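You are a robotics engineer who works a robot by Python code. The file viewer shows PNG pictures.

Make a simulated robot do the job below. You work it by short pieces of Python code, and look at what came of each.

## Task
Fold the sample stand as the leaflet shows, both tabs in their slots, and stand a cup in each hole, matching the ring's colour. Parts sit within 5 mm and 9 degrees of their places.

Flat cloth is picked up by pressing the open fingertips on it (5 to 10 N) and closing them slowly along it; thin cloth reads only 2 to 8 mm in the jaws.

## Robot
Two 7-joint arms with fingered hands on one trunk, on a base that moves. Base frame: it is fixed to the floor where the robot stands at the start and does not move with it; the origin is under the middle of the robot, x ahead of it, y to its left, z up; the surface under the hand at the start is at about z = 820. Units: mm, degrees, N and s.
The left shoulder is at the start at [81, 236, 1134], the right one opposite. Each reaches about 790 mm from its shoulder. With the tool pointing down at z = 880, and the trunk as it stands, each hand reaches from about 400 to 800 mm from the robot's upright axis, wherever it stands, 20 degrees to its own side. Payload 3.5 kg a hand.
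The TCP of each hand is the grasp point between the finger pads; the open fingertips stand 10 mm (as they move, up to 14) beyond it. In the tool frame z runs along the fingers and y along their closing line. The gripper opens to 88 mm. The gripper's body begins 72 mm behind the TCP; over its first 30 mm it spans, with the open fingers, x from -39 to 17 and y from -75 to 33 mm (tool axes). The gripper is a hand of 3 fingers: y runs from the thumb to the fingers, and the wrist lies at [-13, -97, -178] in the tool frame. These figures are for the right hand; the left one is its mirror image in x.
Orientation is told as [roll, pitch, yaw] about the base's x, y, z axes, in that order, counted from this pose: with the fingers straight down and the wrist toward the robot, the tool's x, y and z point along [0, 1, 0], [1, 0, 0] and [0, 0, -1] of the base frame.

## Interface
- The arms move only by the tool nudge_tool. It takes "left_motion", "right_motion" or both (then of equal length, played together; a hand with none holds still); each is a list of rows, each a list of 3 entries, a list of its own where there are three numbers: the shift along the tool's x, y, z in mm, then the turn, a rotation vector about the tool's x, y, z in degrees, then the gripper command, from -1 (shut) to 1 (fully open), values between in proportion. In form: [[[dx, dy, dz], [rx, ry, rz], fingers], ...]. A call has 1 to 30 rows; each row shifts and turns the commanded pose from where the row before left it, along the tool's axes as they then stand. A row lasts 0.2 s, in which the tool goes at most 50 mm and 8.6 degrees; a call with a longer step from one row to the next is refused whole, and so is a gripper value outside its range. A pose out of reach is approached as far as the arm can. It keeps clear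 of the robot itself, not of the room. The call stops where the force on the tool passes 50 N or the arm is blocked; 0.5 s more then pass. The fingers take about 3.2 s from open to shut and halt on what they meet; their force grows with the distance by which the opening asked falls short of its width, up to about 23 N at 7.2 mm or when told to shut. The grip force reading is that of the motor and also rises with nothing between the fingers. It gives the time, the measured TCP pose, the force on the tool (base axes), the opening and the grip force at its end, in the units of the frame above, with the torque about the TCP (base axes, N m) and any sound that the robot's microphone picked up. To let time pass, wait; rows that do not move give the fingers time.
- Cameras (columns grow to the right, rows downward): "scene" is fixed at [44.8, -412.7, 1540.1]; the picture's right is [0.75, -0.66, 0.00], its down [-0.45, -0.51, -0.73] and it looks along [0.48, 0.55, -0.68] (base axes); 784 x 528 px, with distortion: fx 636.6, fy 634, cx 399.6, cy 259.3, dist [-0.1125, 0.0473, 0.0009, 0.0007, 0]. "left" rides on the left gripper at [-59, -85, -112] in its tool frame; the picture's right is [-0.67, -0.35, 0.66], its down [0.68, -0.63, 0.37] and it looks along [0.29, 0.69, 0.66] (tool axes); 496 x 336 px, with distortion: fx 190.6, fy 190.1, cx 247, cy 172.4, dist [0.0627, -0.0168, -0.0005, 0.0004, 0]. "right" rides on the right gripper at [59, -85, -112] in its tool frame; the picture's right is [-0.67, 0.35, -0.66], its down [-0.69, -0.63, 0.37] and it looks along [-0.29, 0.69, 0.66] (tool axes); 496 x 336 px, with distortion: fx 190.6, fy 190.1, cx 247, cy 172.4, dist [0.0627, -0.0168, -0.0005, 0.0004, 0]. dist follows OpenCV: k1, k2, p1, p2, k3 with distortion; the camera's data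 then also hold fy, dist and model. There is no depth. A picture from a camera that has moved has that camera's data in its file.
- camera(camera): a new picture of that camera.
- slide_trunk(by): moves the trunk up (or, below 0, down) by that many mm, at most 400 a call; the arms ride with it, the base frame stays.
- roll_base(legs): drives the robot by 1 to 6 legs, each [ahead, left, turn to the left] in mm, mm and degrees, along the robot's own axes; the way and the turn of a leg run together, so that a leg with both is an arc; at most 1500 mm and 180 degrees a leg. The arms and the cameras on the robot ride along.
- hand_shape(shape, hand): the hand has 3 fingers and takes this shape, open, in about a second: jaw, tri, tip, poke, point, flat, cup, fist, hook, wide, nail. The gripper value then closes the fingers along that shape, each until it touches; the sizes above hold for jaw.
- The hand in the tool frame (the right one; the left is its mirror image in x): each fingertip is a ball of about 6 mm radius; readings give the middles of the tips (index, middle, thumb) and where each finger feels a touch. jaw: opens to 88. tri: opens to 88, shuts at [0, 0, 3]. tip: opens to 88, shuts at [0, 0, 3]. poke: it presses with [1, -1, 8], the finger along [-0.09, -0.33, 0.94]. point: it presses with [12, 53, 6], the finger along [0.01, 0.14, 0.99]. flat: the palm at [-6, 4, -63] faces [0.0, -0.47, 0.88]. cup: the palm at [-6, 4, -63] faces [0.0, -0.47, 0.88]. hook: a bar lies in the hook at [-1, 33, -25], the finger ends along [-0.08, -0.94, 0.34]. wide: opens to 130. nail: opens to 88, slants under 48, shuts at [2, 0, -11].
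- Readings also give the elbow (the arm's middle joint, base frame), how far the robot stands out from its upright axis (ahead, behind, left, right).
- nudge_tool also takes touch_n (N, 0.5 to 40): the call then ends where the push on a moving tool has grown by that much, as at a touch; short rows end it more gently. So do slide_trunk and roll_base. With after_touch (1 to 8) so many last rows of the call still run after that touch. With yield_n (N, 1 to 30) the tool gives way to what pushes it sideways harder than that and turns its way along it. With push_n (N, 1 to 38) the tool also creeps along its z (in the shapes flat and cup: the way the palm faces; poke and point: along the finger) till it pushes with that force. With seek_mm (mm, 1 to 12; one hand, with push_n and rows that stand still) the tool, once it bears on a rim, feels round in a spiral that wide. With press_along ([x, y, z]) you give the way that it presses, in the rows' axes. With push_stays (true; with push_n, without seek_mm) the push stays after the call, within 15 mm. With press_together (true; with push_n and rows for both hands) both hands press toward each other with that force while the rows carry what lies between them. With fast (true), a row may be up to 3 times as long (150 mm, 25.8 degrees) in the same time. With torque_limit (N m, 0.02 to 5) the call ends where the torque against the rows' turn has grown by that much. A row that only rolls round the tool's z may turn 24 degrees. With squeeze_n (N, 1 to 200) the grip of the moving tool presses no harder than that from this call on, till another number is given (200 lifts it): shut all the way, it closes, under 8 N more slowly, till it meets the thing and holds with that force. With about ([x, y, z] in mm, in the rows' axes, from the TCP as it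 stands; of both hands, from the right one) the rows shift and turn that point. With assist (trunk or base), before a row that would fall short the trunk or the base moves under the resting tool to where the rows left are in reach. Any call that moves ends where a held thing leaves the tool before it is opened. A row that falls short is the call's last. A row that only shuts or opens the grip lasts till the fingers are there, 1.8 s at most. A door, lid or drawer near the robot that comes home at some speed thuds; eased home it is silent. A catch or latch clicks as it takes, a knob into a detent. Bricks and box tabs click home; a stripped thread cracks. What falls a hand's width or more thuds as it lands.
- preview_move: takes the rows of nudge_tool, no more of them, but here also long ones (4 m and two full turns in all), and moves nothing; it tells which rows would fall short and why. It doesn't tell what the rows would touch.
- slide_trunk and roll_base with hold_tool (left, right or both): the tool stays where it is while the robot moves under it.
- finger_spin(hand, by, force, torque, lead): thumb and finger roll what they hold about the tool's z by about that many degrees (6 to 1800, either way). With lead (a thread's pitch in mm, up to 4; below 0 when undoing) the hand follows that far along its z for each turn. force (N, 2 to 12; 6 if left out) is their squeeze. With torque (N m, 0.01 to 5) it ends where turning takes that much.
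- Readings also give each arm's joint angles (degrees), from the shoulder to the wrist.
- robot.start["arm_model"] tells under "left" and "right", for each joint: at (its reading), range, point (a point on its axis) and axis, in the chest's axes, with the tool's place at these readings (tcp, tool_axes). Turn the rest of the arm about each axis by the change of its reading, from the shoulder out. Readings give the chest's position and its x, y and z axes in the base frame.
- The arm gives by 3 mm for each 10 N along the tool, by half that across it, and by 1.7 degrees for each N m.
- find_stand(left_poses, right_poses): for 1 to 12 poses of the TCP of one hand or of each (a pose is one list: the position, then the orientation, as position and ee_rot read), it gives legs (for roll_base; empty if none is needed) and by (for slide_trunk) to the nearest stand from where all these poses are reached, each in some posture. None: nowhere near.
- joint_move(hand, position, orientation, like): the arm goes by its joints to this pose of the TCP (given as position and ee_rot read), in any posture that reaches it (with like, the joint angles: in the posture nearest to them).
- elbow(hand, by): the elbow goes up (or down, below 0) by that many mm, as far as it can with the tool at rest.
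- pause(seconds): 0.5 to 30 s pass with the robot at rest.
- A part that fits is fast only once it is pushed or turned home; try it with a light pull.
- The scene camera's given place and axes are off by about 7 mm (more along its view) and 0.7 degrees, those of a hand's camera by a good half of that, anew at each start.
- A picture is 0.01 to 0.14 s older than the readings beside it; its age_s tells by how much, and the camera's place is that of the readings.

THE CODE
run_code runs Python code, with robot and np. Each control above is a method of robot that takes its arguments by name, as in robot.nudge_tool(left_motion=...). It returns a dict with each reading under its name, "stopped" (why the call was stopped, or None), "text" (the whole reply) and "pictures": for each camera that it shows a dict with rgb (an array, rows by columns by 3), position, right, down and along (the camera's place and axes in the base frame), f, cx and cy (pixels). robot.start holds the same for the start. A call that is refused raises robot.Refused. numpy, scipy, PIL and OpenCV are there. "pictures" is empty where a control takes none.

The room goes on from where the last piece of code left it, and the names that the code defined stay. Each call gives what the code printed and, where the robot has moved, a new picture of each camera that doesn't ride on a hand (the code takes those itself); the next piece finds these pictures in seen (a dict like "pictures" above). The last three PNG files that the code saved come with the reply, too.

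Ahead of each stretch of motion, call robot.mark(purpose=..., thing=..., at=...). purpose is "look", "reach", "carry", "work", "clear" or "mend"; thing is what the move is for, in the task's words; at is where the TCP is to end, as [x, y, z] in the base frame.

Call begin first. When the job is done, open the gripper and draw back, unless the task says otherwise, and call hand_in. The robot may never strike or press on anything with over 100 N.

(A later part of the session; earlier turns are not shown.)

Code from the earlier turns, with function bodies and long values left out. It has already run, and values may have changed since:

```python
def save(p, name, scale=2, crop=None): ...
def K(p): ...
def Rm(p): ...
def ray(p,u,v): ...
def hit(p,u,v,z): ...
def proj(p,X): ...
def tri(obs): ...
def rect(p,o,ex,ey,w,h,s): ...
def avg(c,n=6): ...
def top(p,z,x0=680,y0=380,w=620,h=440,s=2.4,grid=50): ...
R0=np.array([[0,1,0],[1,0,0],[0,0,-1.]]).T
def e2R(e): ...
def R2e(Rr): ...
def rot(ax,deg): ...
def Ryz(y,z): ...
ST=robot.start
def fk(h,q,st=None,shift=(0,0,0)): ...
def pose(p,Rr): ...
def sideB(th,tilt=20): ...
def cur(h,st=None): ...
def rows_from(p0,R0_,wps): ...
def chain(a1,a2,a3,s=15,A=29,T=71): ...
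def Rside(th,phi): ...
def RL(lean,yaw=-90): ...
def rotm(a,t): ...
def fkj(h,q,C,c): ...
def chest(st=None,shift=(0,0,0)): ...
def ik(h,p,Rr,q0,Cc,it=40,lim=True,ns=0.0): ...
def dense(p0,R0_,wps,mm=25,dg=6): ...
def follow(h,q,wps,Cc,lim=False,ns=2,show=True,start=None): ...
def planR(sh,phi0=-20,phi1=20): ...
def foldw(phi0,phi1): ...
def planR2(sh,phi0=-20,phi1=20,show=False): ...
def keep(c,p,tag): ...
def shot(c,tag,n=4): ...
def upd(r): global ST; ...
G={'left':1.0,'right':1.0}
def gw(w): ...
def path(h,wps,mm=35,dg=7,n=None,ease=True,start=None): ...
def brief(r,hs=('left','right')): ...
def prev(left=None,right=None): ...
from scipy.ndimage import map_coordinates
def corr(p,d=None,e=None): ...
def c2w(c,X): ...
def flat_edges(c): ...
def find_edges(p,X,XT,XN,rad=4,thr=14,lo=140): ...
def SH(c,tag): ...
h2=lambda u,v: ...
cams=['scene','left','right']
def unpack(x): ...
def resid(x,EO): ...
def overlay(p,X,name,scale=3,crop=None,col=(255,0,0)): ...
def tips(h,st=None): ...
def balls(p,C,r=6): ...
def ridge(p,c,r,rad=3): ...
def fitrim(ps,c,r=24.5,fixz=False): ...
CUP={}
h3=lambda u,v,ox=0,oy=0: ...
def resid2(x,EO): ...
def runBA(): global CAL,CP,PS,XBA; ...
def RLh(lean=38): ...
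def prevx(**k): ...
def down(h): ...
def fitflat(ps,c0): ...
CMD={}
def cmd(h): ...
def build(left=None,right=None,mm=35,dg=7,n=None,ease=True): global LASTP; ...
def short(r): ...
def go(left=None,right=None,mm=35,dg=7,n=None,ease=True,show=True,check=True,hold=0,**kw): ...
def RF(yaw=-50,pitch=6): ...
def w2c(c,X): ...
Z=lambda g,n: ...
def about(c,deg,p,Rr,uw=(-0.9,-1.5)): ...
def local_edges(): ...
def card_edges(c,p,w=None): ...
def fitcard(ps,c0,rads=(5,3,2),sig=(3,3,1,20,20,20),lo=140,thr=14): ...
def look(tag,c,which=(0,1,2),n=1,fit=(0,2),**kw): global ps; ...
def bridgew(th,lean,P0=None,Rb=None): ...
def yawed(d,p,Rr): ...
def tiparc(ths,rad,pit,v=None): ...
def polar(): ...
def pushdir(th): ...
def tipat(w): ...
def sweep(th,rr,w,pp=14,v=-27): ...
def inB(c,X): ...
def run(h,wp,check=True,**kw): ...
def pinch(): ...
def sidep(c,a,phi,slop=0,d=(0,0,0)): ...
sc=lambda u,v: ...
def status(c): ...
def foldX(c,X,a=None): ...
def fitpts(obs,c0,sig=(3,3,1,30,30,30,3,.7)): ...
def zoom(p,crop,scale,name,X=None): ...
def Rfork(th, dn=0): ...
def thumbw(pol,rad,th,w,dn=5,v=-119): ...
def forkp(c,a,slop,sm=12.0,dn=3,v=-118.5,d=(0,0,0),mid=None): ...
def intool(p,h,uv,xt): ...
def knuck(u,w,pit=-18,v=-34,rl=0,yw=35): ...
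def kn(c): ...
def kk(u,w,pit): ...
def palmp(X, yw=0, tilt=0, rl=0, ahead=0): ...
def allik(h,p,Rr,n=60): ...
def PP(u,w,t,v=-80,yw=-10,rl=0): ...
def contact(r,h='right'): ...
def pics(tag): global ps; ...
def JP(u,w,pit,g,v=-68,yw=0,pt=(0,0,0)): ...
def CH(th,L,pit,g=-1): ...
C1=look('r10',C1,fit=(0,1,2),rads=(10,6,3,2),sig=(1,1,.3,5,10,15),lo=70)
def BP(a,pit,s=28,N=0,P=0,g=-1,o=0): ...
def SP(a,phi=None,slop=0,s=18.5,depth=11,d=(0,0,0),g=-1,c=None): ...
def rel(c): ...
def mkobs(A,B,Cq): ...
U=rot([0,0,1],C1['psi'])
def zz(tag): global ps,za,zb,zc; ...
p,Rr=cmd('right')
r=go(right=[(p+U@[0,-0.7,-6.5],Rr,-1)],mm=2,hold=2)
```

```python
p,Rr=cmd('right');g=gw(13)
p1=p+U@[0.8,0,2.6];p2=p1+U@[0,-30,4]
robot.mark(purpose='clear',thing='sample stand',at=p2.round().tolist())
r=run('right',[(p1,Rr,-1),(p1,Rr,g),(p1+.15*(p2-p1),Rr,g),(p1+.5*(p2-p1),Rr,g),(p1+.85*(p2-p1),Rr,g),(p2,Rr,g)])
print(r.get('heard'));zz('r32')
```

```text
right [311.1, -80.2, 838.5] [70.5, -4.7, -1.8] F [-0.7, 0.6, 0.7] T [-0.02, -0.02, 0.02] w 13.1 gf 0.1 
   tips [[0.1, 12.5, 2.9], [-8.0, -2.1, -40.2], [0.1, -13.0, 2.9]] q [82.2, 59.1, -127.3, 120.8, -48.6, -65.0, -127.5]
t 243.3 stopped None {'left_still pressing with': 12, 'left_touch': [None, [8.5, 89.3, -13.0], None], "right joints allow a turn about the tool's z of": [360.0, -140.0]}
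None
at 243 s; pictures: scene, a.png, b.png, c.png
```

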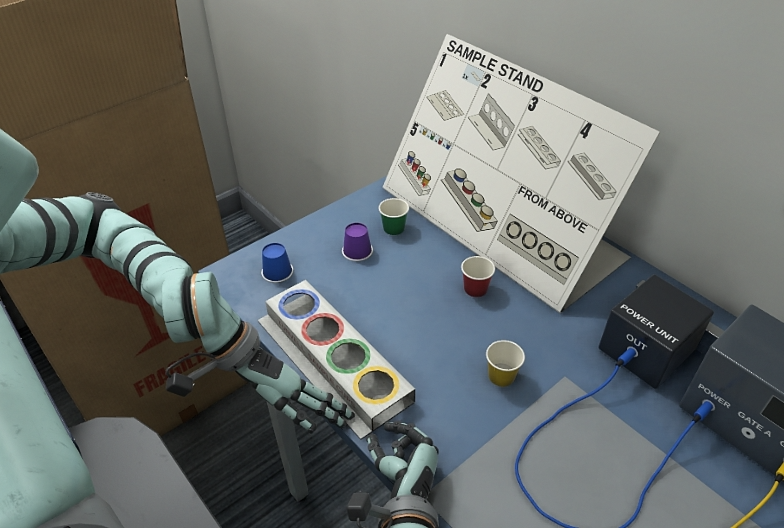

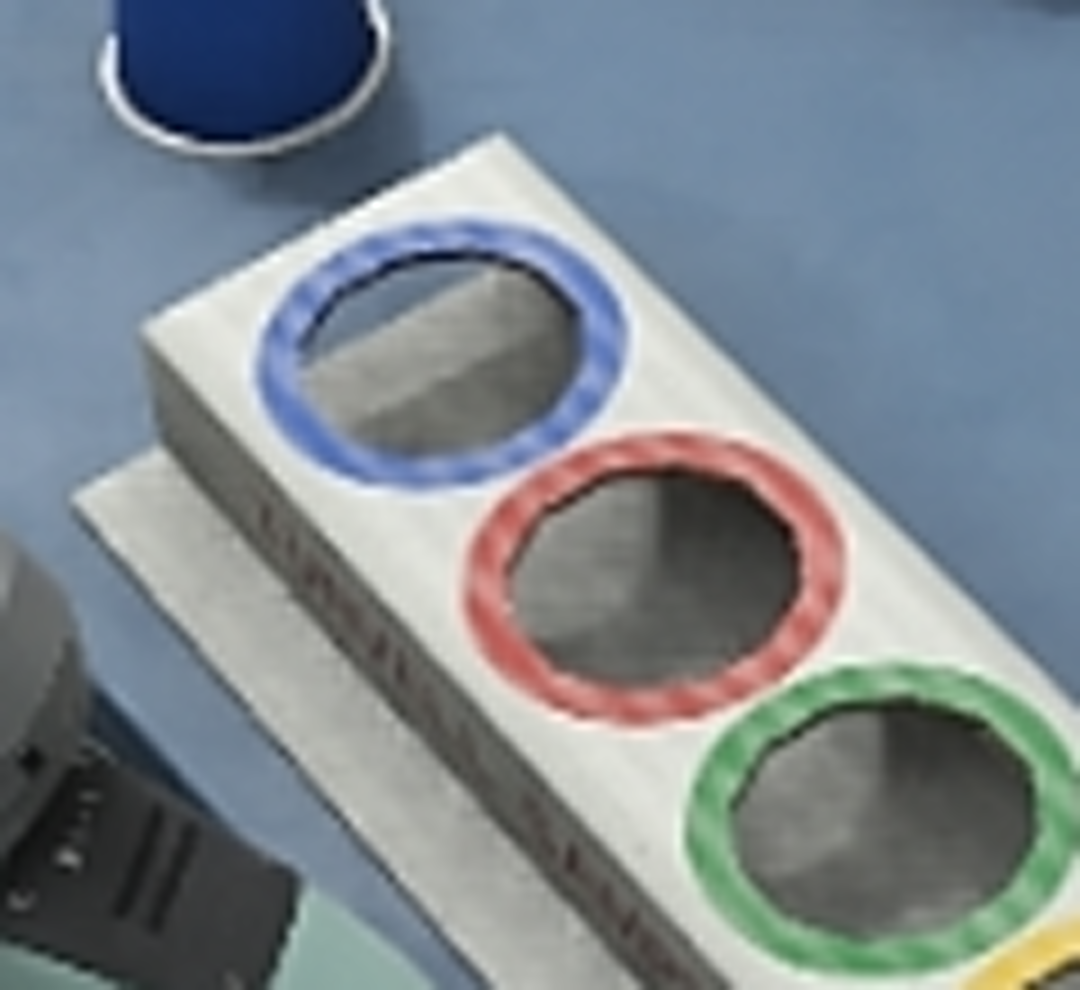

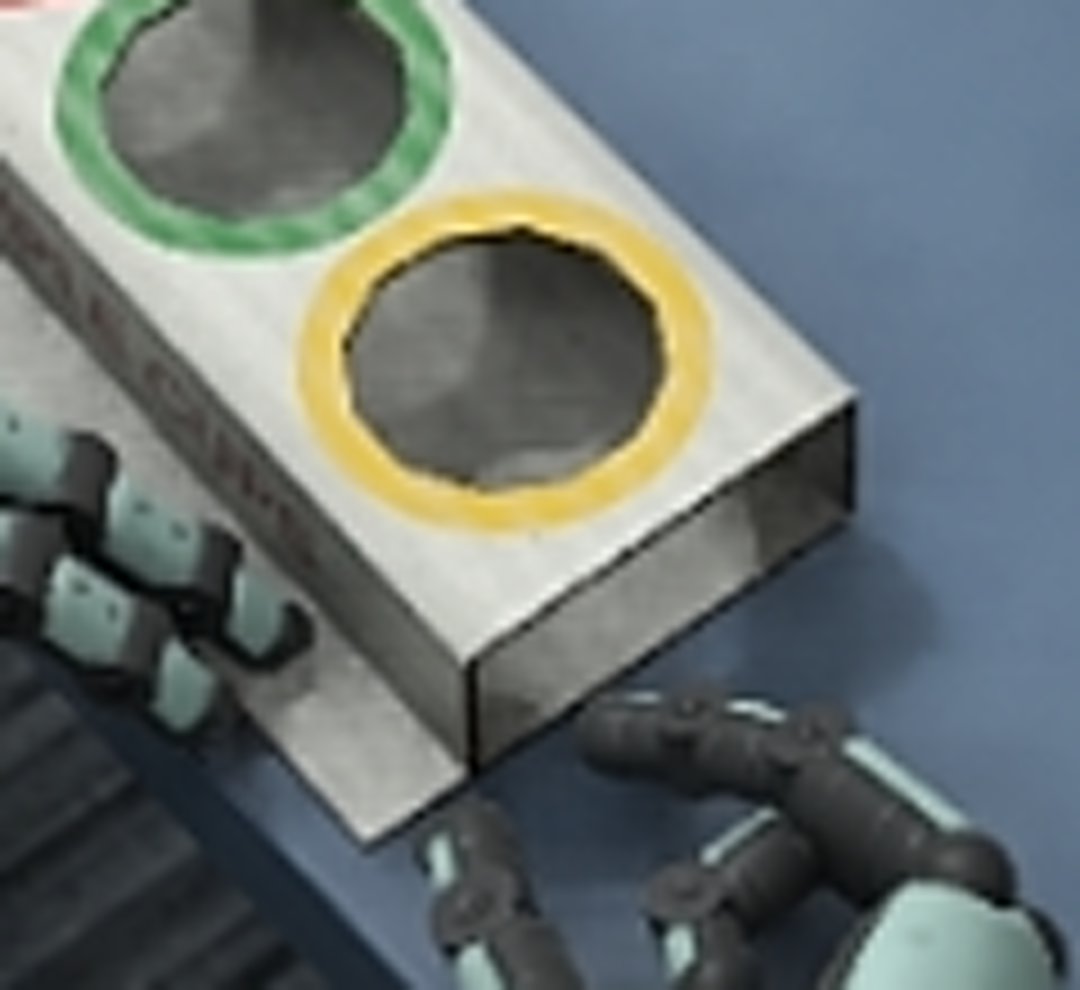

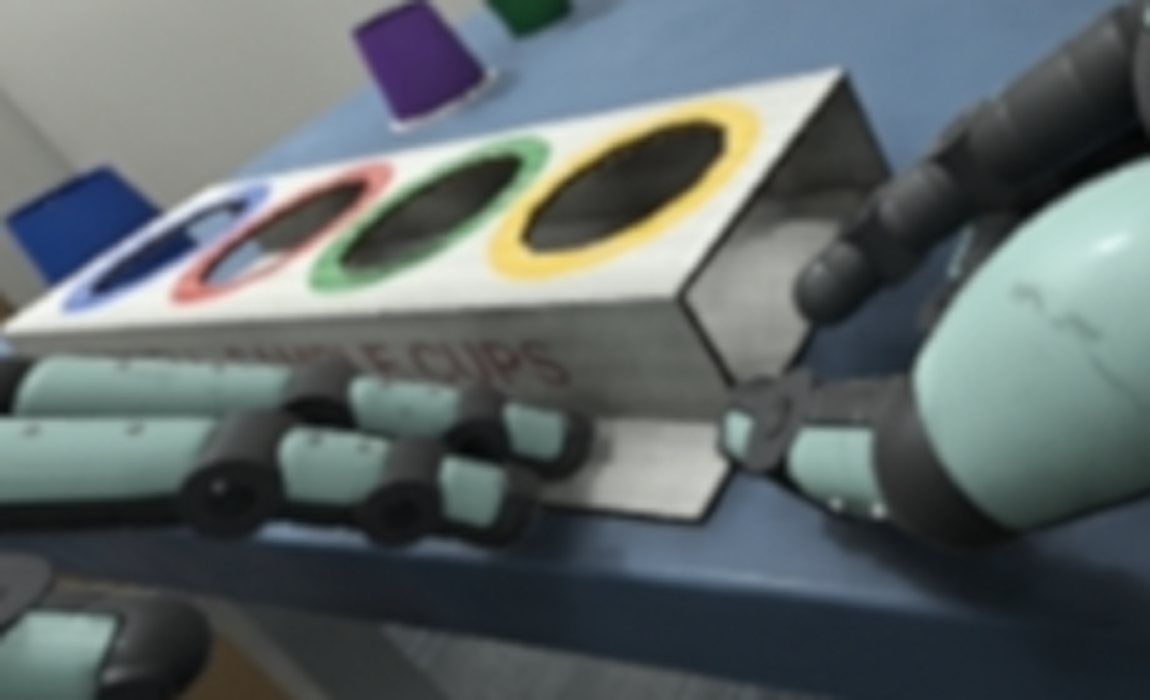

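```python
obs=mkobs([(498,130),(139,328),(162,447),(71,498),None,None],[(860,394),(465,664),(845,510),(366,844),None,None],[(678,298),(842,66),(0,330),None,(700,518),None,None,None])
C3=fitpts(obs,{**C1,'a':(90,90,90)},sig=(3,3,1,30,30,30,.5,.5));status(C3)
C1.update({k:C3[k] for k in('x0','y0','psi','a')})
print(CUP)
Cc=chest();qL=ST['left_joint angles'];qR=ST['right_joint angles']
RD=lambda yw=0,pit=0,rl=0:rot([0,0,1],yw)@rot([0,1,0],pit)@rot([1,0,0],rl)@R0
A_=np.array
print('left');print(follow('left',qL,[(A_([240,50,900.]),cur('left')[1]),(A_([381,272,900.]),RD(-10)),(A_([381,272,858.]),RD(-10)),(A_([381,250,930.]),RD(-10)),(A_([370,70,990.]),RD(0,0,-90))],Cc,ns=4)[1:])
print('right');print(follow('right',qR,[(A_([370,40,990.]),RD(0,0,90)),(A_([360,100,960.]),RD(10,0,45)),(A_([354,160,920.]),RD(20)),(A_([354,160,866.]),RD(20))],Cc,ns=4)[1:])
```

```text
pts [386.5  67.1  -1.9  90.6  89.8  91.7   0.5   0.1] [ 0.   0.1 -0.2 -0.2 -0.1 -0.2 -0.7 -0.4 -0.7  0.1 -0.2 -0.   0.1  0.3 -0.2  0.1  0.3 -0.3  0.8  0.6  0.5  0.2  0.  -0.5]
B-frame tips [[12.3, -146.9, 14.0], [13.2, -146.9, -11.5]] L tip [-81.7 -96.5   2.2]
tab end [[-71.2  -0.   -3.5]] thetaB 272.1
{'yellow': array([ 501.7, -108.2,  866.3,   24.5]), 'red': array([597.1,  34. , 866.3,  24.3]), 'green': array([596.3, 230.7, 865.7,  24.3]), 'blue': array([381.3, 271.6, 821.6,  24.9]), 'purple': array([511.3, 225.8, 821.5,  25. ])}
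left
[240.  50. 900.] [ 57.  52. -54. 141.  78. -90.  76.] 0.0 elb [ 189.  419. 1021.] wr [ 201.  138. 1079.]
[381. 272. 900.] [ 42.  78. -37. 124.  74. -75.  70.] 0.0 elb [  92.  511. 1083.] wr [ 288.  301. 1078.]
[381. 272. 858.] [ 38.  74. -39. 122.  66. -72.  69.] 0.0 elb [  89.  507. 1057.] wr [ 288.  301. 1036.]
[381. 250. 930.] [ 48.  76. -37. 126.  79. -83.  75.] 0.0 elb [ 110.  504. 1089.] wr [ 288.  279. 1108.]
[370.  70. 990.] [ 22.  43. -22. 120.  79. -23.  71.] 0.0 elb [ 59. 426. 907.] wr [273. 248. 977.]
(np.float64(3.3080992412325543), np.float64(0.007588963224659648))
right
[370.  40. 990.] [  91.   51. -107.  119.  -36.  -56. -119.] 0.0 elb [ 248. -375. 1138.] wr [ 273. -138.  977.]
[360. 100. 960.] [ 131.   30. -129.  114.    2.  -33. -149.] 0.0 elb [ 240. -221. 1303.] wr [ 288.  -49. 1077.]
[354. 160. 920.] [ 163.  -19. -147.   89.    6.    6. -150.] 0.0 elb [  85.   15. 1296.] wr [ 267.  115. 1098.]
[354. 160. 866.] [ 157.  -25. -151.   86.    5.    1. -143.] 0.0 elb [  95.   28. 1256.] wr [ 267.  115. 1044.]
(np.float64(-3.557631963050966), np.float64(0.022197311019348694))
at 243 s; pictures: none, as the robot has not moved
```

```python
HOLE={k:c2w(C1,[-36.6,v*C1['pitch'],0])[0] for k,v in(('blue',1.5),('red',.5),('green',-.5),('yellow',-1.5))};print(HOLE)
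for yw in(30,45,60,75,90):
    W=[(A_([340,-60,930.]),RD(0,0,85),1),(A_([370,20,990.]),RD(0,0,90),1),(A_([353,161,930.]),RD(yw),1),(A_([353,161,866.]),RD(yw),1)]
    q,worst,we=follow('right',qR,[w[:2] for w in W],Cc,ns=4,show=False);print(yw,q.round(),round(worst))
    print('   ',robot.preview_move(right_motion=rows_from(*cmd('right'),W))['text'].split('\n')[0][:300])
for yw in(0,30,60):
  for k,X in(('yellow',[501.7,-108.2,863]),('yh',[347,-25,866]),('red',[597,34,863]),('rh',[351,99,866])):
    W2=W[:2]+[(A_([353,161,930.]),RD(60),1),(A_(X,float)+[0,0,70],RD(yw),1),(A_(X,float),RD(yw),1)]
    q,worst,we=follow('right',qR,[w[:2] for w in W2],Cc,ns=4,show=False);print(k,yw,q.round(),round(worst),round(we),robot.preview_move(right_motion=rows_from(*cmd('right'),W2))['text'].split('\n')[0][:150])
```

```text
{'blue': array([352.92398676, 161.04337203, 823.17364104]), 'red': array([350.91963519,  99.22533687, 823.17364104]), 'green': array([348.91528362,  37.40730171, 823.17364104]), 'yellow': array([346.91093205, -24.41073345, 823.17364104])}
30 [ 153.  -19. -148.   87.   -5.   -5. -146.] -1
    right hand would fall short: row 3, 4 (row 3: the arm would meet the robot's body; short by 40.0 mm and 25.0 degrees; the last pose is in reach with the trunk moved by -50.0 mm; with assist the robot looks for a place from which the rows are in reach)
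45 [ 146.  -11. -145.   88.  -26.   -9. -146.] 2
    right hand would fall short: row 3, 4 (row 3: the arm would meet the robot's body; short by 30.0 mm and 19.0 degrees; the last pose is in reach with the trunk moved by -50.0 mm; with assist the robot looks for a place from which the rows are in reach)
60 [ 137.   -1. -138.   86.  -57.   -6. -142.] 9
    right hand would fall short: row 4 (row 4: the arm would meet the robot's body; short by 63.0 mm and 0.0 degrees; another posture of the arm reaches the last pose; with assist the robot looks for a place from which the rows are in reach)
75 [ 131.    4. -135.   82. -124.  -12.  -91.] 8
    right hand would fall short: row 3, 4 (row 3: joint 7 at its end (1 is at the shoulder); short by 4.0 mm and 3.0 degrees; another posture of the arm reaches the last pose; with assist the robot looks for a place from which the rows are in reach)
90 [ 128.    4. -135.   75. -138.  -26.  -85.] 10
    right hand would fall short: row 3 (row 3: the arm would meet the robot's body; short by 14.0 mm and 11.0 degrees; another posture of the arm reaches the last pose; with assist the robot looks for a place from which the rows are in reach)
yellow 0 [ 134.    4. -172.   90.  -22.   -8. -129.] -25 0 every row is in reach
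yh 0 [ 157.  -16. -158.  116.   10.  -20. -130.] -11 0 right hand would fall short: row 4 (row 4: the arm would meet the robot's body; short by 185.0 mm and 59.0 degrees; another posture of the arm reaches
red 0 [ 102.   -1. -126.   19.  -80.   50. -145.] 9 0 every row is in reach
rh 0 [ 163.  -27. -152.   94.  -25.    6.  -96.] -5 0 right hand would fall short: row 4, 5 (row 4: the arm would meet the robot's body; short by 62.0 mm and 60.0 degrees; the last pose is in reach with t
yellow 30 [ 127.   25. -157.   87.  -69.  -10. -129.] -10 0 every row is in reach
yh 30 [ 147.    2. -157.  119.   -9.  -34. -150.] -10 0 right hand would fall short: row 4 (row 4: the arm would meet the robot's body; short by 183.0 mm and 29.0 degrees; another posture of the arm reaches
red 30 [  98.    7. -105.   22.  -75.   44. -189.] -17 0 right hand would fall short: row 4, 5 (row 4: joint 7 at its end (1 is at the shoulder); short by 30.0 mm and 3.0 degrees; another posture of the arm 
rh 30 [ 154.  -16. -152.  100.  -17.  -17. -130.] -5 0 right hand would fall short: row 4, 5 (row 4: the arm would meet the robot's body; short by 62.0 mm and 30.0 degrees; the last pose is in reach with t
yellow 60 [  87.   50.  -87.   77.  -83.   43. -216.] -44 0 right hand would fall short: row 4, 5 (row 4: joint 7 at its end (1 is at the shoulder); short by 143.0 mm and 1.0 degrees; another posture of the arm
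yh 60 [ 138.   19. -154.  113.  -48.  -28. -159.] -7 0 right hand would fall short: row 5 (row 5: joint 3, 7 at its end (1 is at the shoulder); short by 22.0 mm and 0.0 degrees; another posture of the arm 
red 60 [  93.    5.  -87.   10.  -65.   60. -247.] -75 31 right hand would fall short: row 4, 5 (row 4: joint 7 at its end (1 is at the shoulder); short by 174.0 mm and 1.0 degrees; the last pose is in reach 
rh 60 [ 140.    3. -145.   98.  -49.  -18. -146.] 2 0 right hand would fall short: row 5 (row 5: the arm would meet the robot's body; short by 62.0 mm and 0.0 degrees; another posture of the arm reaches t
at 243 s; pictures: scene
```

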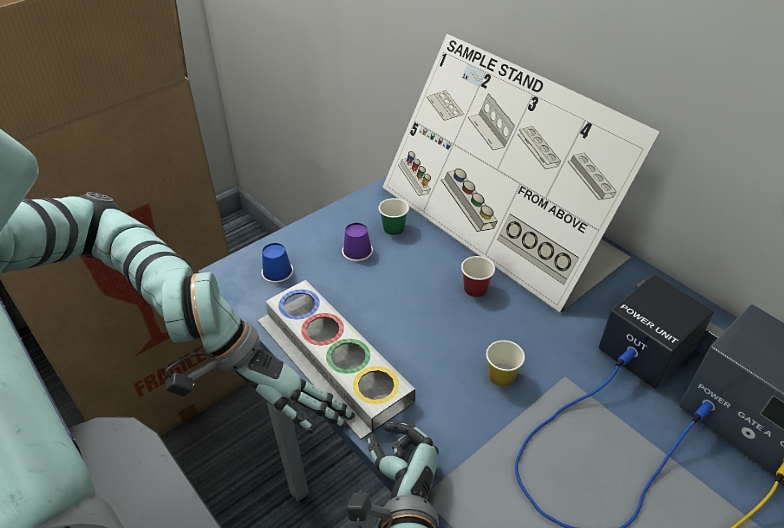

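```python
qn,e,pts=ik('right',A_([370,-20,980.]),RD(0,0,90),[45,50,-45,120,-101,23,-109],Cc);print(qn.round(),e,pts[3].round())
qn2,e,pts=ik('right',A_([370,-20,980.]),RD(0,0,90),[25,40,-25,120,-101,23,-109],Cc);print(qn2.round(),e,pts[3].round())
for yw in(0,20,40):
    print(yw,follow('right',qn2,[(A_([370,40,980.]),RD(0,0,90)),(A_([353,161,930.]),RD(yw)),(A_([353,161,866.]),RD(yw)),(A_([501,-108,863.]),RD(yw)),(A_([347,-25,866.]),RD(yw)),(A_([597,34,866.]),RD(yw))],Cc,ns=4)[1:])
for f in np.linspace(0,1,7):
    t,Rt,pts,_=fkj('right',A_(qR)+f*(qn2-qR),*Cc);print(t.round(),np.round(R2e(Rt)),'elb',pts[3].round(),'wr',pts[5].round())
```

```text
[  28.   41.  -33.  119. -140.   18.  -93.] 0.001749180909957639 [  90. -411.  908.]
[  26.   36.  -29.  119. -133.   23. -106.] 0.06989130908018461 [  79. -395.  891.]
[370.  40. 980.] [  27.   22.  -30.  116. -147.   31. -107.] 0.0 elb [  86. -328.  862.] wr [ 273. -138.  967.]
[353. 161. 930.] [ 109.    8.  -87.   85. -150.  100. -106.] 0.0 elb [ 263. -131. 1174.] wr [ 256.  148. 1108.]
[353. 161. 866.] [ 107.    4.  -95.   81. -148.   91.  -98.] 0.0 elb [ 260. -119. 1150.] wr [ 256.  148. 1044.]
[ 501. -108.  863.] [ 105.   44. -111.   91. -137.   55. -103.] 0.0 elb [ 266. -321. 1193.] wr [ 404. -121. 1041.]
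[347. -25. 866.] [ 116.   33. -115.  118. -150.   76.  -75.] 0.0 elb [ 269. -253. 1233.] wr [ 250.  -38. 1044.]
[597.  34. 866.] [  99.    2. -105.   20. -105.   55. -145.] 0.2 elb [ 258. -121. 1104.] wr [ 500.   21. 1044.]
0 (np.float64(-15.391420270879081), np.float64(0.20502716605694726))
[370.  40. 980.] [  27.   22.  -30.  116. -147.   31. -107.] 0.0 elb [  86. -328.  862.] wr [ 273. -138.  967.]
[353. 161. 930.] [ 104.   14.  -83.   91. -150.   88. -119.] 0.0 elb [ 275. -167. 1158.] wr [ 266.  116. 1108.]
[353. 161. 866.] [ 102.   11.  -92.   88. -151.   80. -111.] 0.0 elb [ 272. -156. 1137.] wr [ 266.  116. 1044.]
[ 501. -108.  863.] [  99.   49. -104.   91. -130.   43. -127.] 0.0 elb [ 257. -353. 1174.] wr [ 414. -153. 1041.]
[347. -25. 866.] [ 105.   43. -106.  121. -157.   69.  -97.] 0.0 elb [ 267. -315. 1194.] wr [ 260.  -70. 1044.]
[597.  34. 866.] [  97.    9.  -97.   28.  -98.   47. -167.] 0.1 elb [ 270. -155. 1108.] wr [ 510.  -11. 1044.]
20 (np.float64(-4.74587355736864), np.float64(0.07746250276002015))
[370.  40. 980.] [  27.   22.  -30.  116. -147.   31. -107.] 0.0 elb [  86. -328.  862.] wr [ 273. -138.  967.]
[353. 161. 930.] [  99.   18.  -79.   93. -145.   76. -138.] 0.0 elb [ 280. -197. 1139.] wr [ 287.   89. 1108.]
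[353. 161. 866.] [  95.   15.  -86.   90. -148.   68. -131.] 0.0 elb [ 278. -190. 1111.] wr [ 287.   89. 1044.]
[ 501. -108.  863.] [  93.   51.  -96.   86. -107.   36. -167.] 0.0 elb [ 250. -371. 1151.] wr [ 435. -180. 1041.]
[347. -25. 866.] [  96.   49.  -98.  120. -151.   56. -122.] 0.0 elb [ 256. -357. 1163.] wr [ 281.  -97. 1044.]
[597.  34. 866.] [  94.    8.  -88.   20.  -82.   49. -208.] 4.7 elb [ 258. -128. 1089.] wr [ 527.  -40. 1042.]
40 (np.float64(-35.97695915857091), np.float64(4.687555368602502))
[308. -81. 842.] [71. -5. -2.] elb [ 212. -427. 1107.] wr [ 202. -250.  881.]
[271.  -4. 874.] [82. -1. 10.] elb [ 209. -419. 1065.] wr [ 206. -196.  884.]
[247.  44. 914.] [90. -1. 19.] elb [ 198. -413. 1023.] wr [ 212. -155.  898.]
[243.  68. 952.] [94. -4. 23.] elb [ 179. -408.  984.] wr [ 224. -131.  919.]
[265.  68. 979.] [95. -6. 21.] elb [ 152. -403.  948.] wr [ 241. -130.  942.]
[311.  42. 989.] [93. -5. 13.] elb [ 119. -399.  917.] wr [ 260. -152.  959.]
[370. -20. 980.] [90.  0. -0.] elb [  79. -395.  891.] wr [ 273. -198.  967.]
at 243 s; pictures: none, as the robot has not moved
```

```python
pl,Rl=cur('left');pr,Rr=cmd('right');CMD['left']=None
print(ST['left_fingertips'],tips('left').round(1))
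robot.mark(purpose='clear',thing='sample stand',at=[290,130,915])
WL=[(pl+[2.5,-3,9],Rl,1),(pl+[0,0,25],Rl,1),(pl+[12,25,70],Rl,1),(A_([310,150,925.]),RD(-28),1)]
WR=[(pr+[5,-10,30],Rr,1),(A_([375,-150,935.]),RD(0,0,70),1)]
wl=[(pl+[1.5,-2,4],Rl,1),(pl+[3,-3.5,9],Rl,1)]+path('left',WL[1:],30,7,start=(pl+[3,-3.5,9],Rl))
wr=path('right',WR,30,7,n=len(wl),start=(pr,Rr))
rows={'left_motion':rows_from(pl,Rl,wl),'right_motion':rows_from(pr,Rr,wr)}
t=robot.preview_move(**rows)['text'];print(t)
if 'every row' in t and 'short' not in t:
    r=upd(robot.nudge_tool(**rows));CMD['left']=wl[-1][:2];CMD['right']=wr[-1][:2];G['right']=1;brief(r)
    Cc=chest();q1,e,pts=ik('right',A_([501.7,-108.2,925]),RD(10),[100,50,-95,91,-130,60,-120],Cc);print(q1.round())
    q0=A_(ST['right_joint angles'])
    for f in np.linspace(0,1,7):
        t,Rt,pts,_=fkj('right',q0+f*(q1-q0),*Cc);print(t.round(),np.round(R2e(Rt)),'elb',pts[3].round(),'wr',pts[5].round())
```

```text
[[-8.6, 80.6, -20.4], [8.8, 88.7, -15.8], [-34.6, 48.4, -40.2]] [[284.3 -32.7 832.3]
 [301.8 -26.7 825.4]
 [245.6 -26.4 856.2]]
every row is in reach
left fingertips at the last pose, as now bent (base frame): [[379.0, 104.0, 938.0], [395.0, 116.0, 933.0], [339.0, 97.0, 958.0]]
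right fingertips at the last pose, as now bent (base frame): [[385.0, -145.0, 933.0], [371.0, -188.0, 941.0], [360.0, -145.0, 933.0]]
left [311.4, 149.6, 920.8] [0.2, 2.2, -28.1] F [0.3, 0.5, -0.4] T [0.01, 0.01, 0.02] w 80.6 gf 0.0 
   tips [[-8.6, 80.6, -20.4], [8.8, 88.7, -15.8], [-34.6, 48.4, -40.2]] q [56.9, 68.3, -48.3, 138.7, 79.4, -88.7, 79.5]
right [373.4, -148.9, 934.5] [69.5, 0.4, -0.1] F [-0.7, 0.1, 0.2] T [0.02, 0.04, -0.02] w 83.8 gf 0.1 
   tips [[0.3, 45.6, 3.3], [-8.0, -2.1, -40.2], [-0.2, -50.2, 1.0]] q [94.4, 80.2, -121.6, 120.6, -74.0, -33.6, -108.7]
t 246.4 stopped None {"left joints allow a turn about the tool's z of": [130.0, -50.0], "right joints allow a turn about the tool's z of": [360.0, -190.0]}
[ 102.   52.  -97.   95. -133.   59. -125.]
[ 371. -147.  939.] [70.  0. -0.] elb [ 151. -480. 1192.] wr [ 274. -318.  989.]
[ 377. -124.  918.] [59.  1.  8.] elb [ 173. -464. 1192.] wr [ 306. -294. 1002.]
[ 391. -111.  901.] [47.  2. 14.] elb [ 192. -446. 1193.] wr [ 334. -267. 1018.]
[ 412. -107.  891.] [34.  4. 17.] elb [ 210. -426. 1194.] wr [ 359. -237. 1037.]
[ 440. -106.  891.] [22.  4. 17.] elb [ 227. -405. 1195.] wr [ 380. -205. 1057.]
[ 472. -107.  902.] [10.  3. 14.] elb [ 241. -383. 1197.] wr [ 396. -172. 1079.]
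[ 502. -108.  925.] [ 0.  0. 10.] elb [ 253. -359. 1199.] wr [ 409. -138. 1103.]
at 246 s; pictures: scene
```

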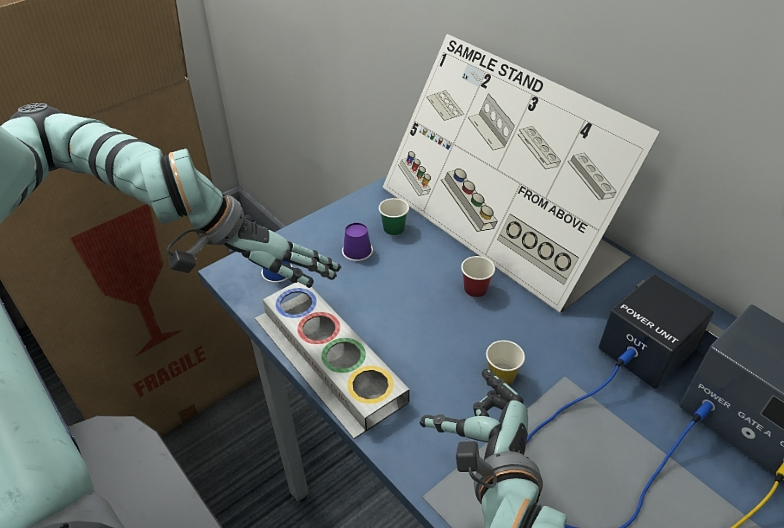

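```python
robot.mark(purpose='reach',thing='yellow cup',at=[502,-108,862])
r=upd(robot.hand_shape(shape='jaw',hand='right'));G['right']=1
r=upd(robot.joint_move(hand='right',position=[501.7,-108.2,942],orientation=[0,0,10],like=[float(v) for v in q1]));CMD['right']=None;brief(r,['right'])
robot.mark(purpose='reach',thing='blue cup',at=[381,272,857])
r=upd(robot.hand_shape(shape='jaw',hand='left'));G['left']=1
CMD['left']=None
r=go(left=[(A_([381.3,271.6,900.]),RD(-10),gw(58))],right=[(A_([501.7,-108.2,895.]),RD(10),gw(68))],mm=30,dg=7,hold=1)
ps=[corr(shot(cn,'r33',3)) for cn in cams]
fb=fitrim([ps[0],ps[1]],CUP['blue'][:3]);fy=fitrim([ps[0],ps[2]],CUP['yellow'][:3]);print(fb,fy)
print(fitrim([ps[1]],CUP['blue'][:3],fixz=True),fitrim([ps[2]],CUP['yellow'][:3],fixz=True))
circ=lambda c,r:np.array([[c[0]+r*np.cos(t),c[1]+r*np.sin(t),c[2]] for t in np.linspace(0,6.28,40)])
overlay(ps[1],np.vstack([circ(CUP['blue'],24.9),circ(CUP['blue'][:3]+[0,0,46],17.5),balls(ps[1],tips('left'),5)]),'left.png',2);overlay(ps[2],np.vstack([circ(CUP['yellow'],24.5),circ(CUP['yellow'][:3]-[0,0,46],17.5),balls(ps[2],tips('right'),5)]),'right.png',2)
```

```text
right [501.1, -107.8, 941.9] [0.0, 0.1, 9.9] F [-0.2, 0.3, -0.1] T [-0.03, -0.05, -0.01] w 86.8 gf 0.0 
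   tips [[5.4, 45.9, 2.5], [-8.8, 49.8, 2.9], [-0.2, -50.2, 1.0]] q [105.1, 53.6, -97.1, 96.9, -130.4, 60.8, -126.9]
t 250.0 stopped None {}
left [380.4, 271.6, 899.4] [0.2, -0.1, -10.1] F [-0.4, -0.1, -0.1] T [0.01, 0.02, -0.02] w 58.1 gf 0.0 
   tips [[-4.7, 33.1, 3.6], [9.0, 34.4, 3.1], [-0.1, -35.6, 2.5]] q [45.1, 80.8, -40.6, 125.9, 73.7, -73.0, 72.2]
right [501.6, -110.1, 895.7] [-0.1, 0.1, 9.9] F [0.8, -0.4, -0.1] T [-0.02, 0.01, -0.01] w 67.6 gf 0.0 
   tips [[4.3, 39.8, 2.8], [-9.0, 40.0, 2.9], [-0.2, -41.1, 3.2]] q [100.0, 51.3, -98.2, 95.4, -136.0, 57.6, -122.3]
t 252.8 stopped None {"left joints allow a turn about the tool's z of": [130.0, -60.0], "right joints allow a turn about the tool's z of": [120.0, -30.0]}
(array([381.7, 271.7, 821.7,  25. ]), [18, 16], np.float64(0.07)) (array([ 501.5, -107.2,  866.3,   24.7]), [0, 39], np.float64(0.06))
(array([381.8, 271.6, 821.6,  25.2]), [15], np.float64(0.04)) (array([ 501.5, -107.2,  866.3,   24.7]), [39], np.float64(0.06))
at 253 s; pictures: scene, left.png, right.png
```

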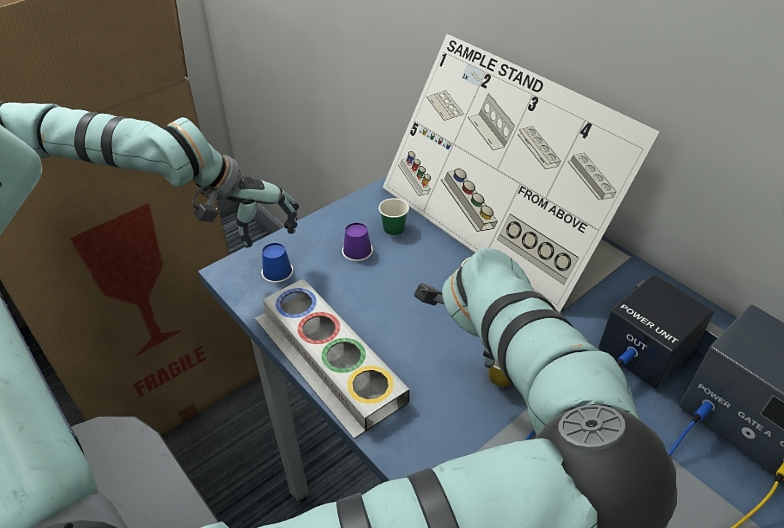

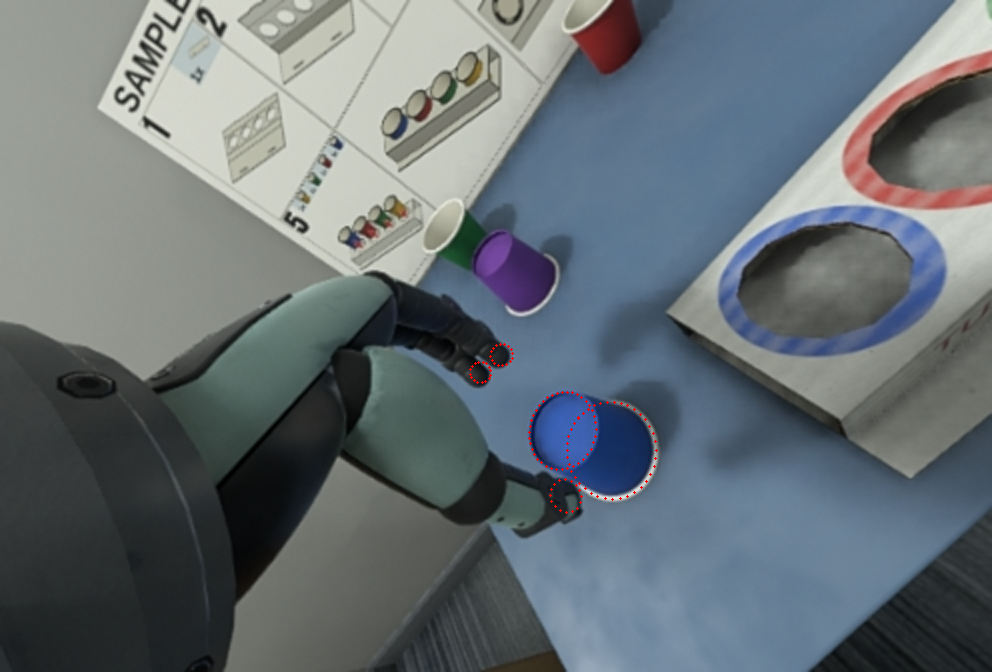

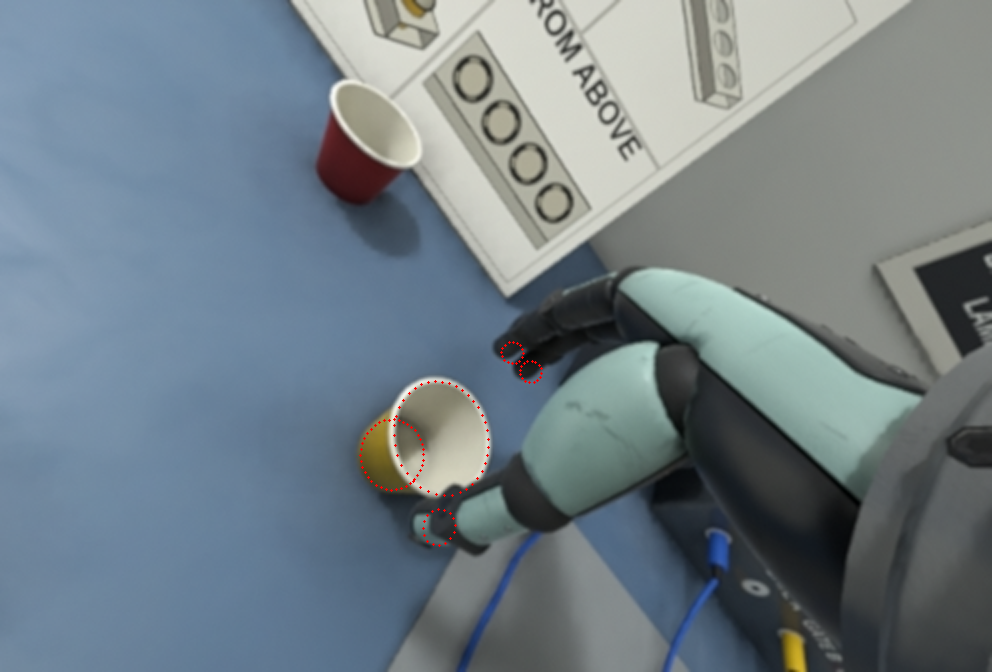

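```python
from scipy.optimize import minimize
def ringfit(p,c,z=852.1):
    im=p['rgb'].astype(float);sat=(im.max(2)-im.min(2))/(im.max(2)+10)*(im.max(2)>110)
    t=np.linspace(0,2*np.pi,90,endpoint=False);u=np.stack([np.cos(t),np.sin(t),0*t],1)
    def S(x,rs): 
        q=proj(p,np.vstack([np.r_[x,z]+r*u for r in rs]));return map_coordinates(sat,[q[:,1],q[:,0]],order=1,mode='nearest').mean()
    s=minimize(lambda x:S(x,[31,32])-S(x,[28,29]),np.array(c[:2],float),method='Nelder-Mead',options=dict(xatol=.05,fatol=1e-5,initial_simplex=np.array(c[:2])+np.array([[0,0],[-3,0],[0,3.]])))
    return s.x,-s.fun
HOLE0=dict(HOLE)
for k in HOLE:
    x,s=ringfit(ps[0],HOLE[k]+[-4,3,0]);print(k,x.round(1),round(s,2),ringfit(ps[1],np.r_[x,0]) if k=='blue' else '');HOLE[k]=np.r_[x,823.2]
OFF=lambda h:cmd(h)[0]-cur(h)[0]
GP={'left':A_([1,-.6,0]),'right':A_([-1.2,-.6,0])}
def GW(h,X,Rr,g): return (A_(X,float)-Rr@GP[h]+OFF(h),Rr,g)
robot.mark(purpose='reach',thing='yellow cup and blue cup',at=[502,-107,863])
wl=GW('left',[381.7,271.7,858],RD(-10),gw(52));wr=GW('right',[501.5,-107.4,863.3],RD(10),gw(62))
r=go(left=[wl],right=[wr],mm=12)
r=upd(robot.nudge_tool(left_motion=Z(-1,4),right_motion=Z(-1,4),squeeze_n=3.5));G.update(left=-1,right=-1);brief(r)
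pics('r34')
```

```text
blue [351.4 167. ] 0.25 (array([350.82847476, 165.9093342 ]), np.float64(0.349785012387955))
red [348.3 105. ] 0.25 
green [345.2  43.1] 0.17 
yellow [342.1 -18.8] 0.3 
left [381.8, 270.6, 859.5] [0.2, -0.1, -10.1] F [0.9, 0.9, 0.4] T [-0.03, 0.03, 0.0] w 51.9 gf 0.1 
   tips [[-5.1, 30.9, 2.4], [9.9, 31.4, 3.0], [0.4, -33.5, 2.3]] q [41.2, 76.5, -42.7, 123.4, 65.8, -70.5, 71.9]
right [502.6, -104.4, 863.4] [-0.1, 0.2, 9.9] F [-0.1, 0.5, 0.0] T [0.01, 0.0, 0.01] w 61.8 gf 0.0 
   tips [[5.3, 37.0, 3.3], [-9.1, 36.7, 3.2], [-0.4, -38.8, 3.0]] q [96.7, 48.5, -98.8, 93.3, -139.8, 56.1, -119.1]
t 254.2 stopped None {"left joints allow a turn about the tool's z of": [280.0, -60.0], "right joints allow a turn about the tool's z of": [110.0, -30.0]}
left [381.8, 270.7, 859.9] [0.2, -0.1, -10.1] F [0.2, 0.6, -0.2] T [0.0, 0.01, 0.0] w 34.1 gf 3.4 
   tips [[-5.0, 21.7, 3.3], [9.0, 21.0, 2.7], [0.8, -25.1, 2.7]] q [41.2, 76.5, -42.7, 123.4, 65.8, -70.5, 71.9]
right [502.5, -104.3, 863.6] [-0.1, 0.1, 9.9] F [0.3, -1.1, 0.1] T [-0.01, 0.03, 0.0] w 37.3 gf 4.0 
   tips [[4.8, 19.8, 3.5], [-8.8, 24.9, 2.8], [0.7, -27.8, 2.1]] q [96.7, 48.5, -98.8, 93.3, -139.8, 56.1, -119.1]
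t 256.1 stopped None {'left_mean force': [-0.24, -0.23, -0.04], 'left_touch': [[-4.2, 17.2, 3.9], [7.3, 16.4, 3.8], [0.2, -20.0, 3.5]], 'right_mean force': [0.17, 0.17, -0.09], 'right_touch': [[2.6, 16.6, 2.2], [-8.7, 20.1, 2.4], [-0.8, -22.2, 1.4]], "left joints allow a turn about the tool's z of": [280.0, -60.0], "right joints allow a turn about the tool's z of": [110.0, -30.0]}
at 256 s; pictures: scene, scene.png, left.png, right.png
```

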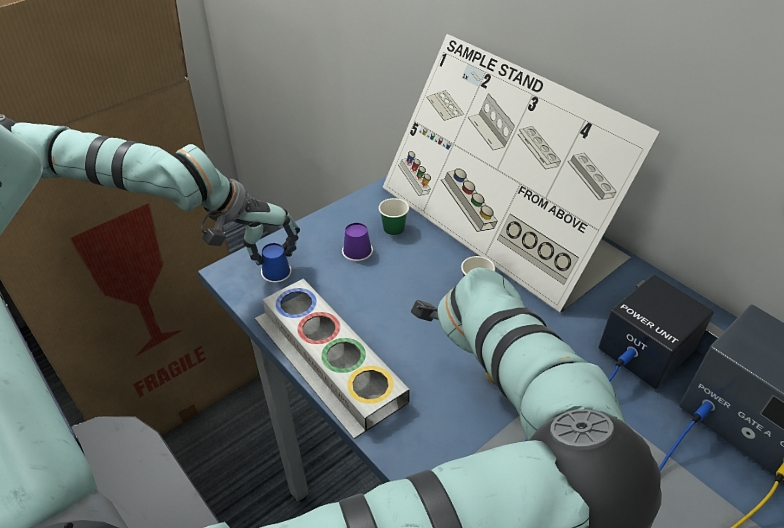

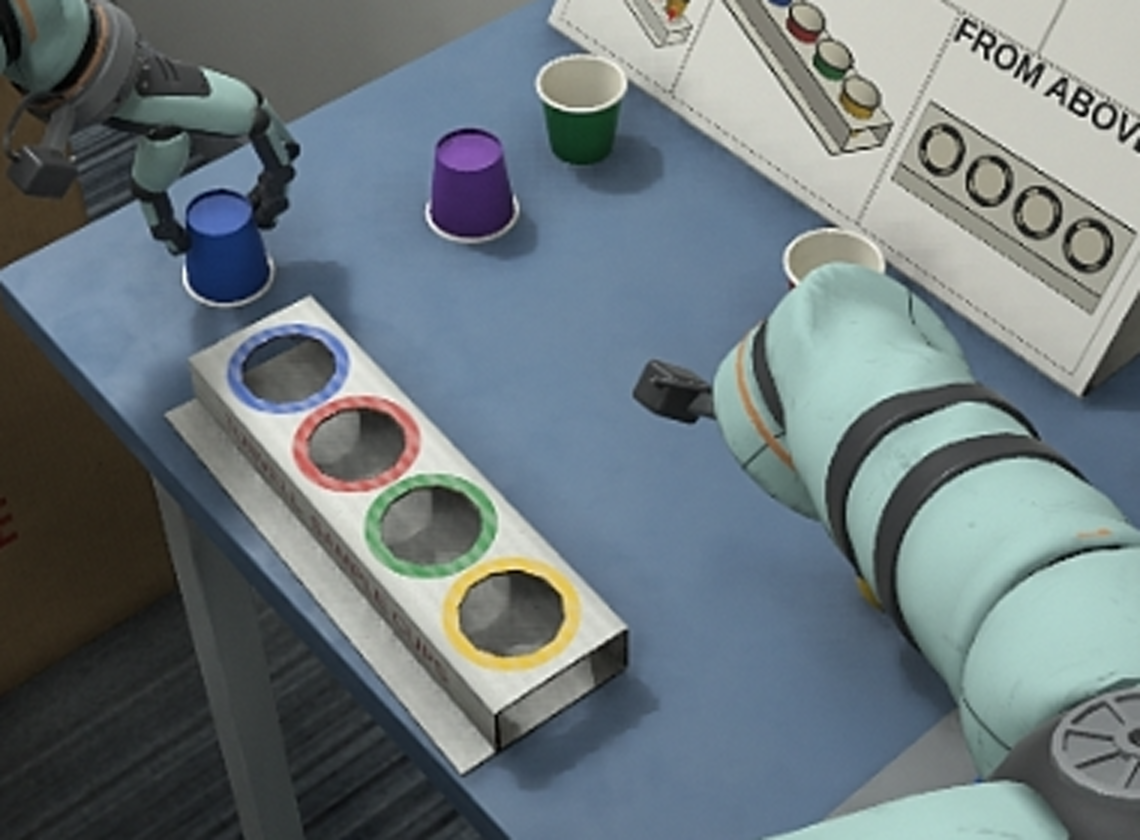

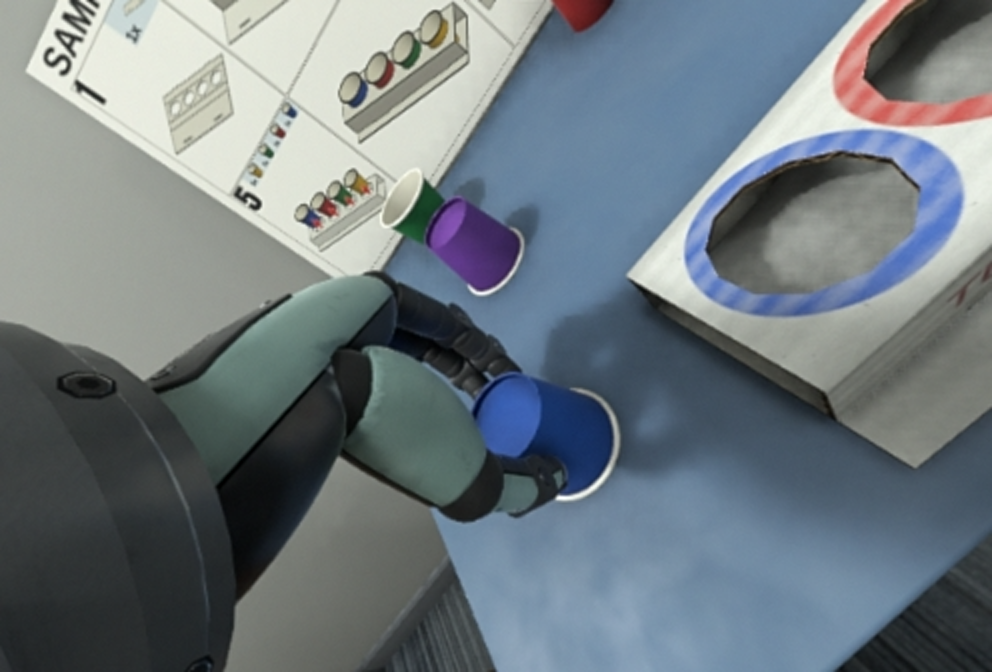

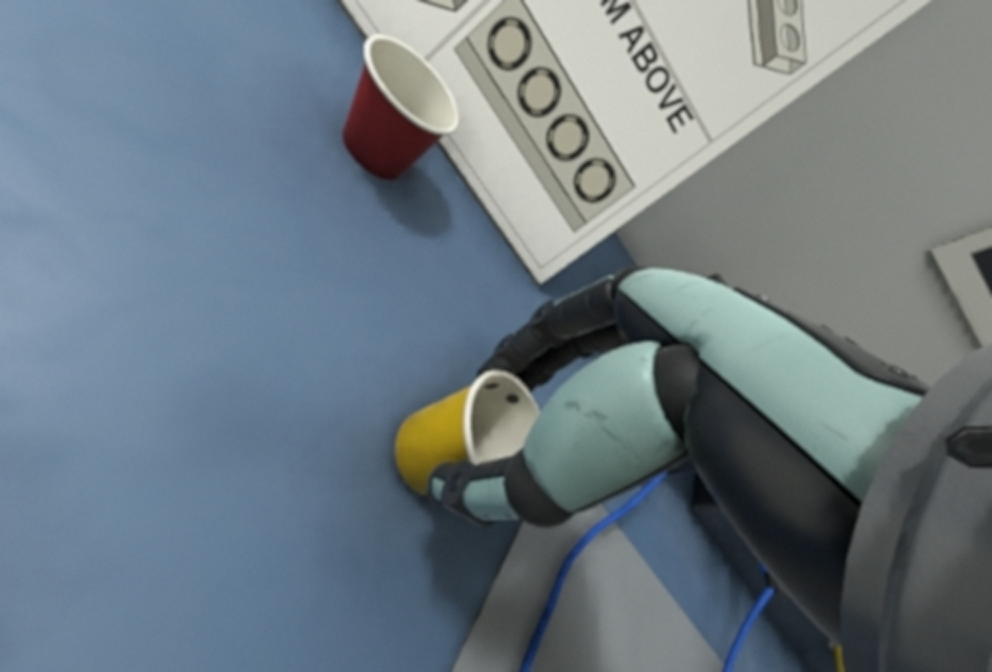

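```python
fy=fitrim([ps[2]],A_([501,-108,866.3]),fixz=True);fb=fitrim([ps[0],ps[1]],A_([380,272,821.6]),fixz=True);print(fy,fb)
def intl(h,X): p,Rr=cur(h);return Rr.T@(A_(X[:3])-p)
print(intl('right',fy[0]),intl('left',fb[0]));BLUE_L=intl('left',fb[0])
GY=intl('right',fy[0])*[1,1,0]
pl,Rl=cmd('left');pr,Rr=cmd('right')
HO=A_([385,120,985.])
above=HOLE['yellow']-Rr@GY;above[2]=906
WL=[(pl+[0,0,35],Rl,-1),(pl+[0,-30,75],RD(-8,0,-25),-1),(HO,RD(0,0,-108),-1)]
WR=[(pr+[0,0,30],Rr,-1),(pr+[-30,15,52],Rr,-1),(above+[20,-10,10],Rr,-1),(above,Rr,-1)]
robot.mark(purpose='carry',thing='yellow cup',at=[342,-19,867])
r=go(left=WL,right=WR,mm=25,dg=7.5,squeeze_n=3,hold=1)
ps=[corr(shot(cn,'r35',3)) for cn in cams]
def chk(h,k,GYk,zr):
    p,Rr=cur(h);i=cams.index(h);c=p+Rr@(GYk+[0,0,zr]);f=fitrim([ps[i]],c,fixz=True);print('rim',f,'expected',c.round(1),'ring',ringfit(ps[i],HOLE[k]),HOLE[k].round(1))
    overlay(ps[i],np.vstack([circ(f[0],24.5),circ(f[0][:3]-[0,0,46],17.5),circ(HOLE[k]+[0,0,28.9],23.8),circ(HOLE[k]+[0,0,28.9],30)]),h+'.png',5,(130,140,330,300))
save(ps[1],'left.png');chk('right','yellow',GY,-2.7)
```

```text
(array([ 510.1, -117. ,  866.3,   23.8]), [0], np.float64(0.0)) (array([381.9, 272. , 821.6,  25.8]), [9, 11], np.float64(0.07))
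[-13.82225709   5.29861084  -2.68513165] [ 1.16369195 -0.19637231 38.304011  ]
left [384.1, 118.7, 983.7] [-107.8, 0.2, 0.3] F [0.4, 1.2, -0.7] T [0.0, -0.01, 0.02] w 33.7 gf 3.1 
   tips [[-3.7, 20.3, 2.2], [9.0, 21.0, 2.7], [0.2, -24.7, 1.5]] q [13.9, 32.3, -12.1, 111.2, 131.2, -28.3, 24.3]
right [335.1, -6.6, 905.1] [-0.1, 0.1, 9.9] F [-0.4, 0.2, 0.0] T [-0.01, 0.0, -0.04] w 36.2 gf 2.9 
   tips [[4.6, 19.9, 2.9], [-8.9, 23.9, 3.1], [0.9, -26.2, 2.2]] q [108.9, 39.9, -99.5, 123.6, -153.3, 84.9, -95.2]
t 260.1 stopped None {'left_touch': [[-4.0, 15.4, 3.1], [8.0, 15.6, 2.4], [-0.3, -18.9, 3.0]], 'right_touch': [[3.4, 15.8, 1.6], [-8.4, 19.5, 1.7], [-0.8, -21.2, 2.4]], "left joints allow a turn about the tool's z of": [80.0, -120.0], "right joints allow a turn about the tool's z of": [310.0, -60.0]}
rim (array([341.3, -12.6, 907.8,  21.6]), [16], np.float64(0.36)) expected [342.7 -19.3 907.8] ring (array([340.64966492, -17.81720649]), np.float64(0.17024249212048406)) [342.1 -18.8 823.2]
at 260 s; pictures: scene, left.png, right.png
```

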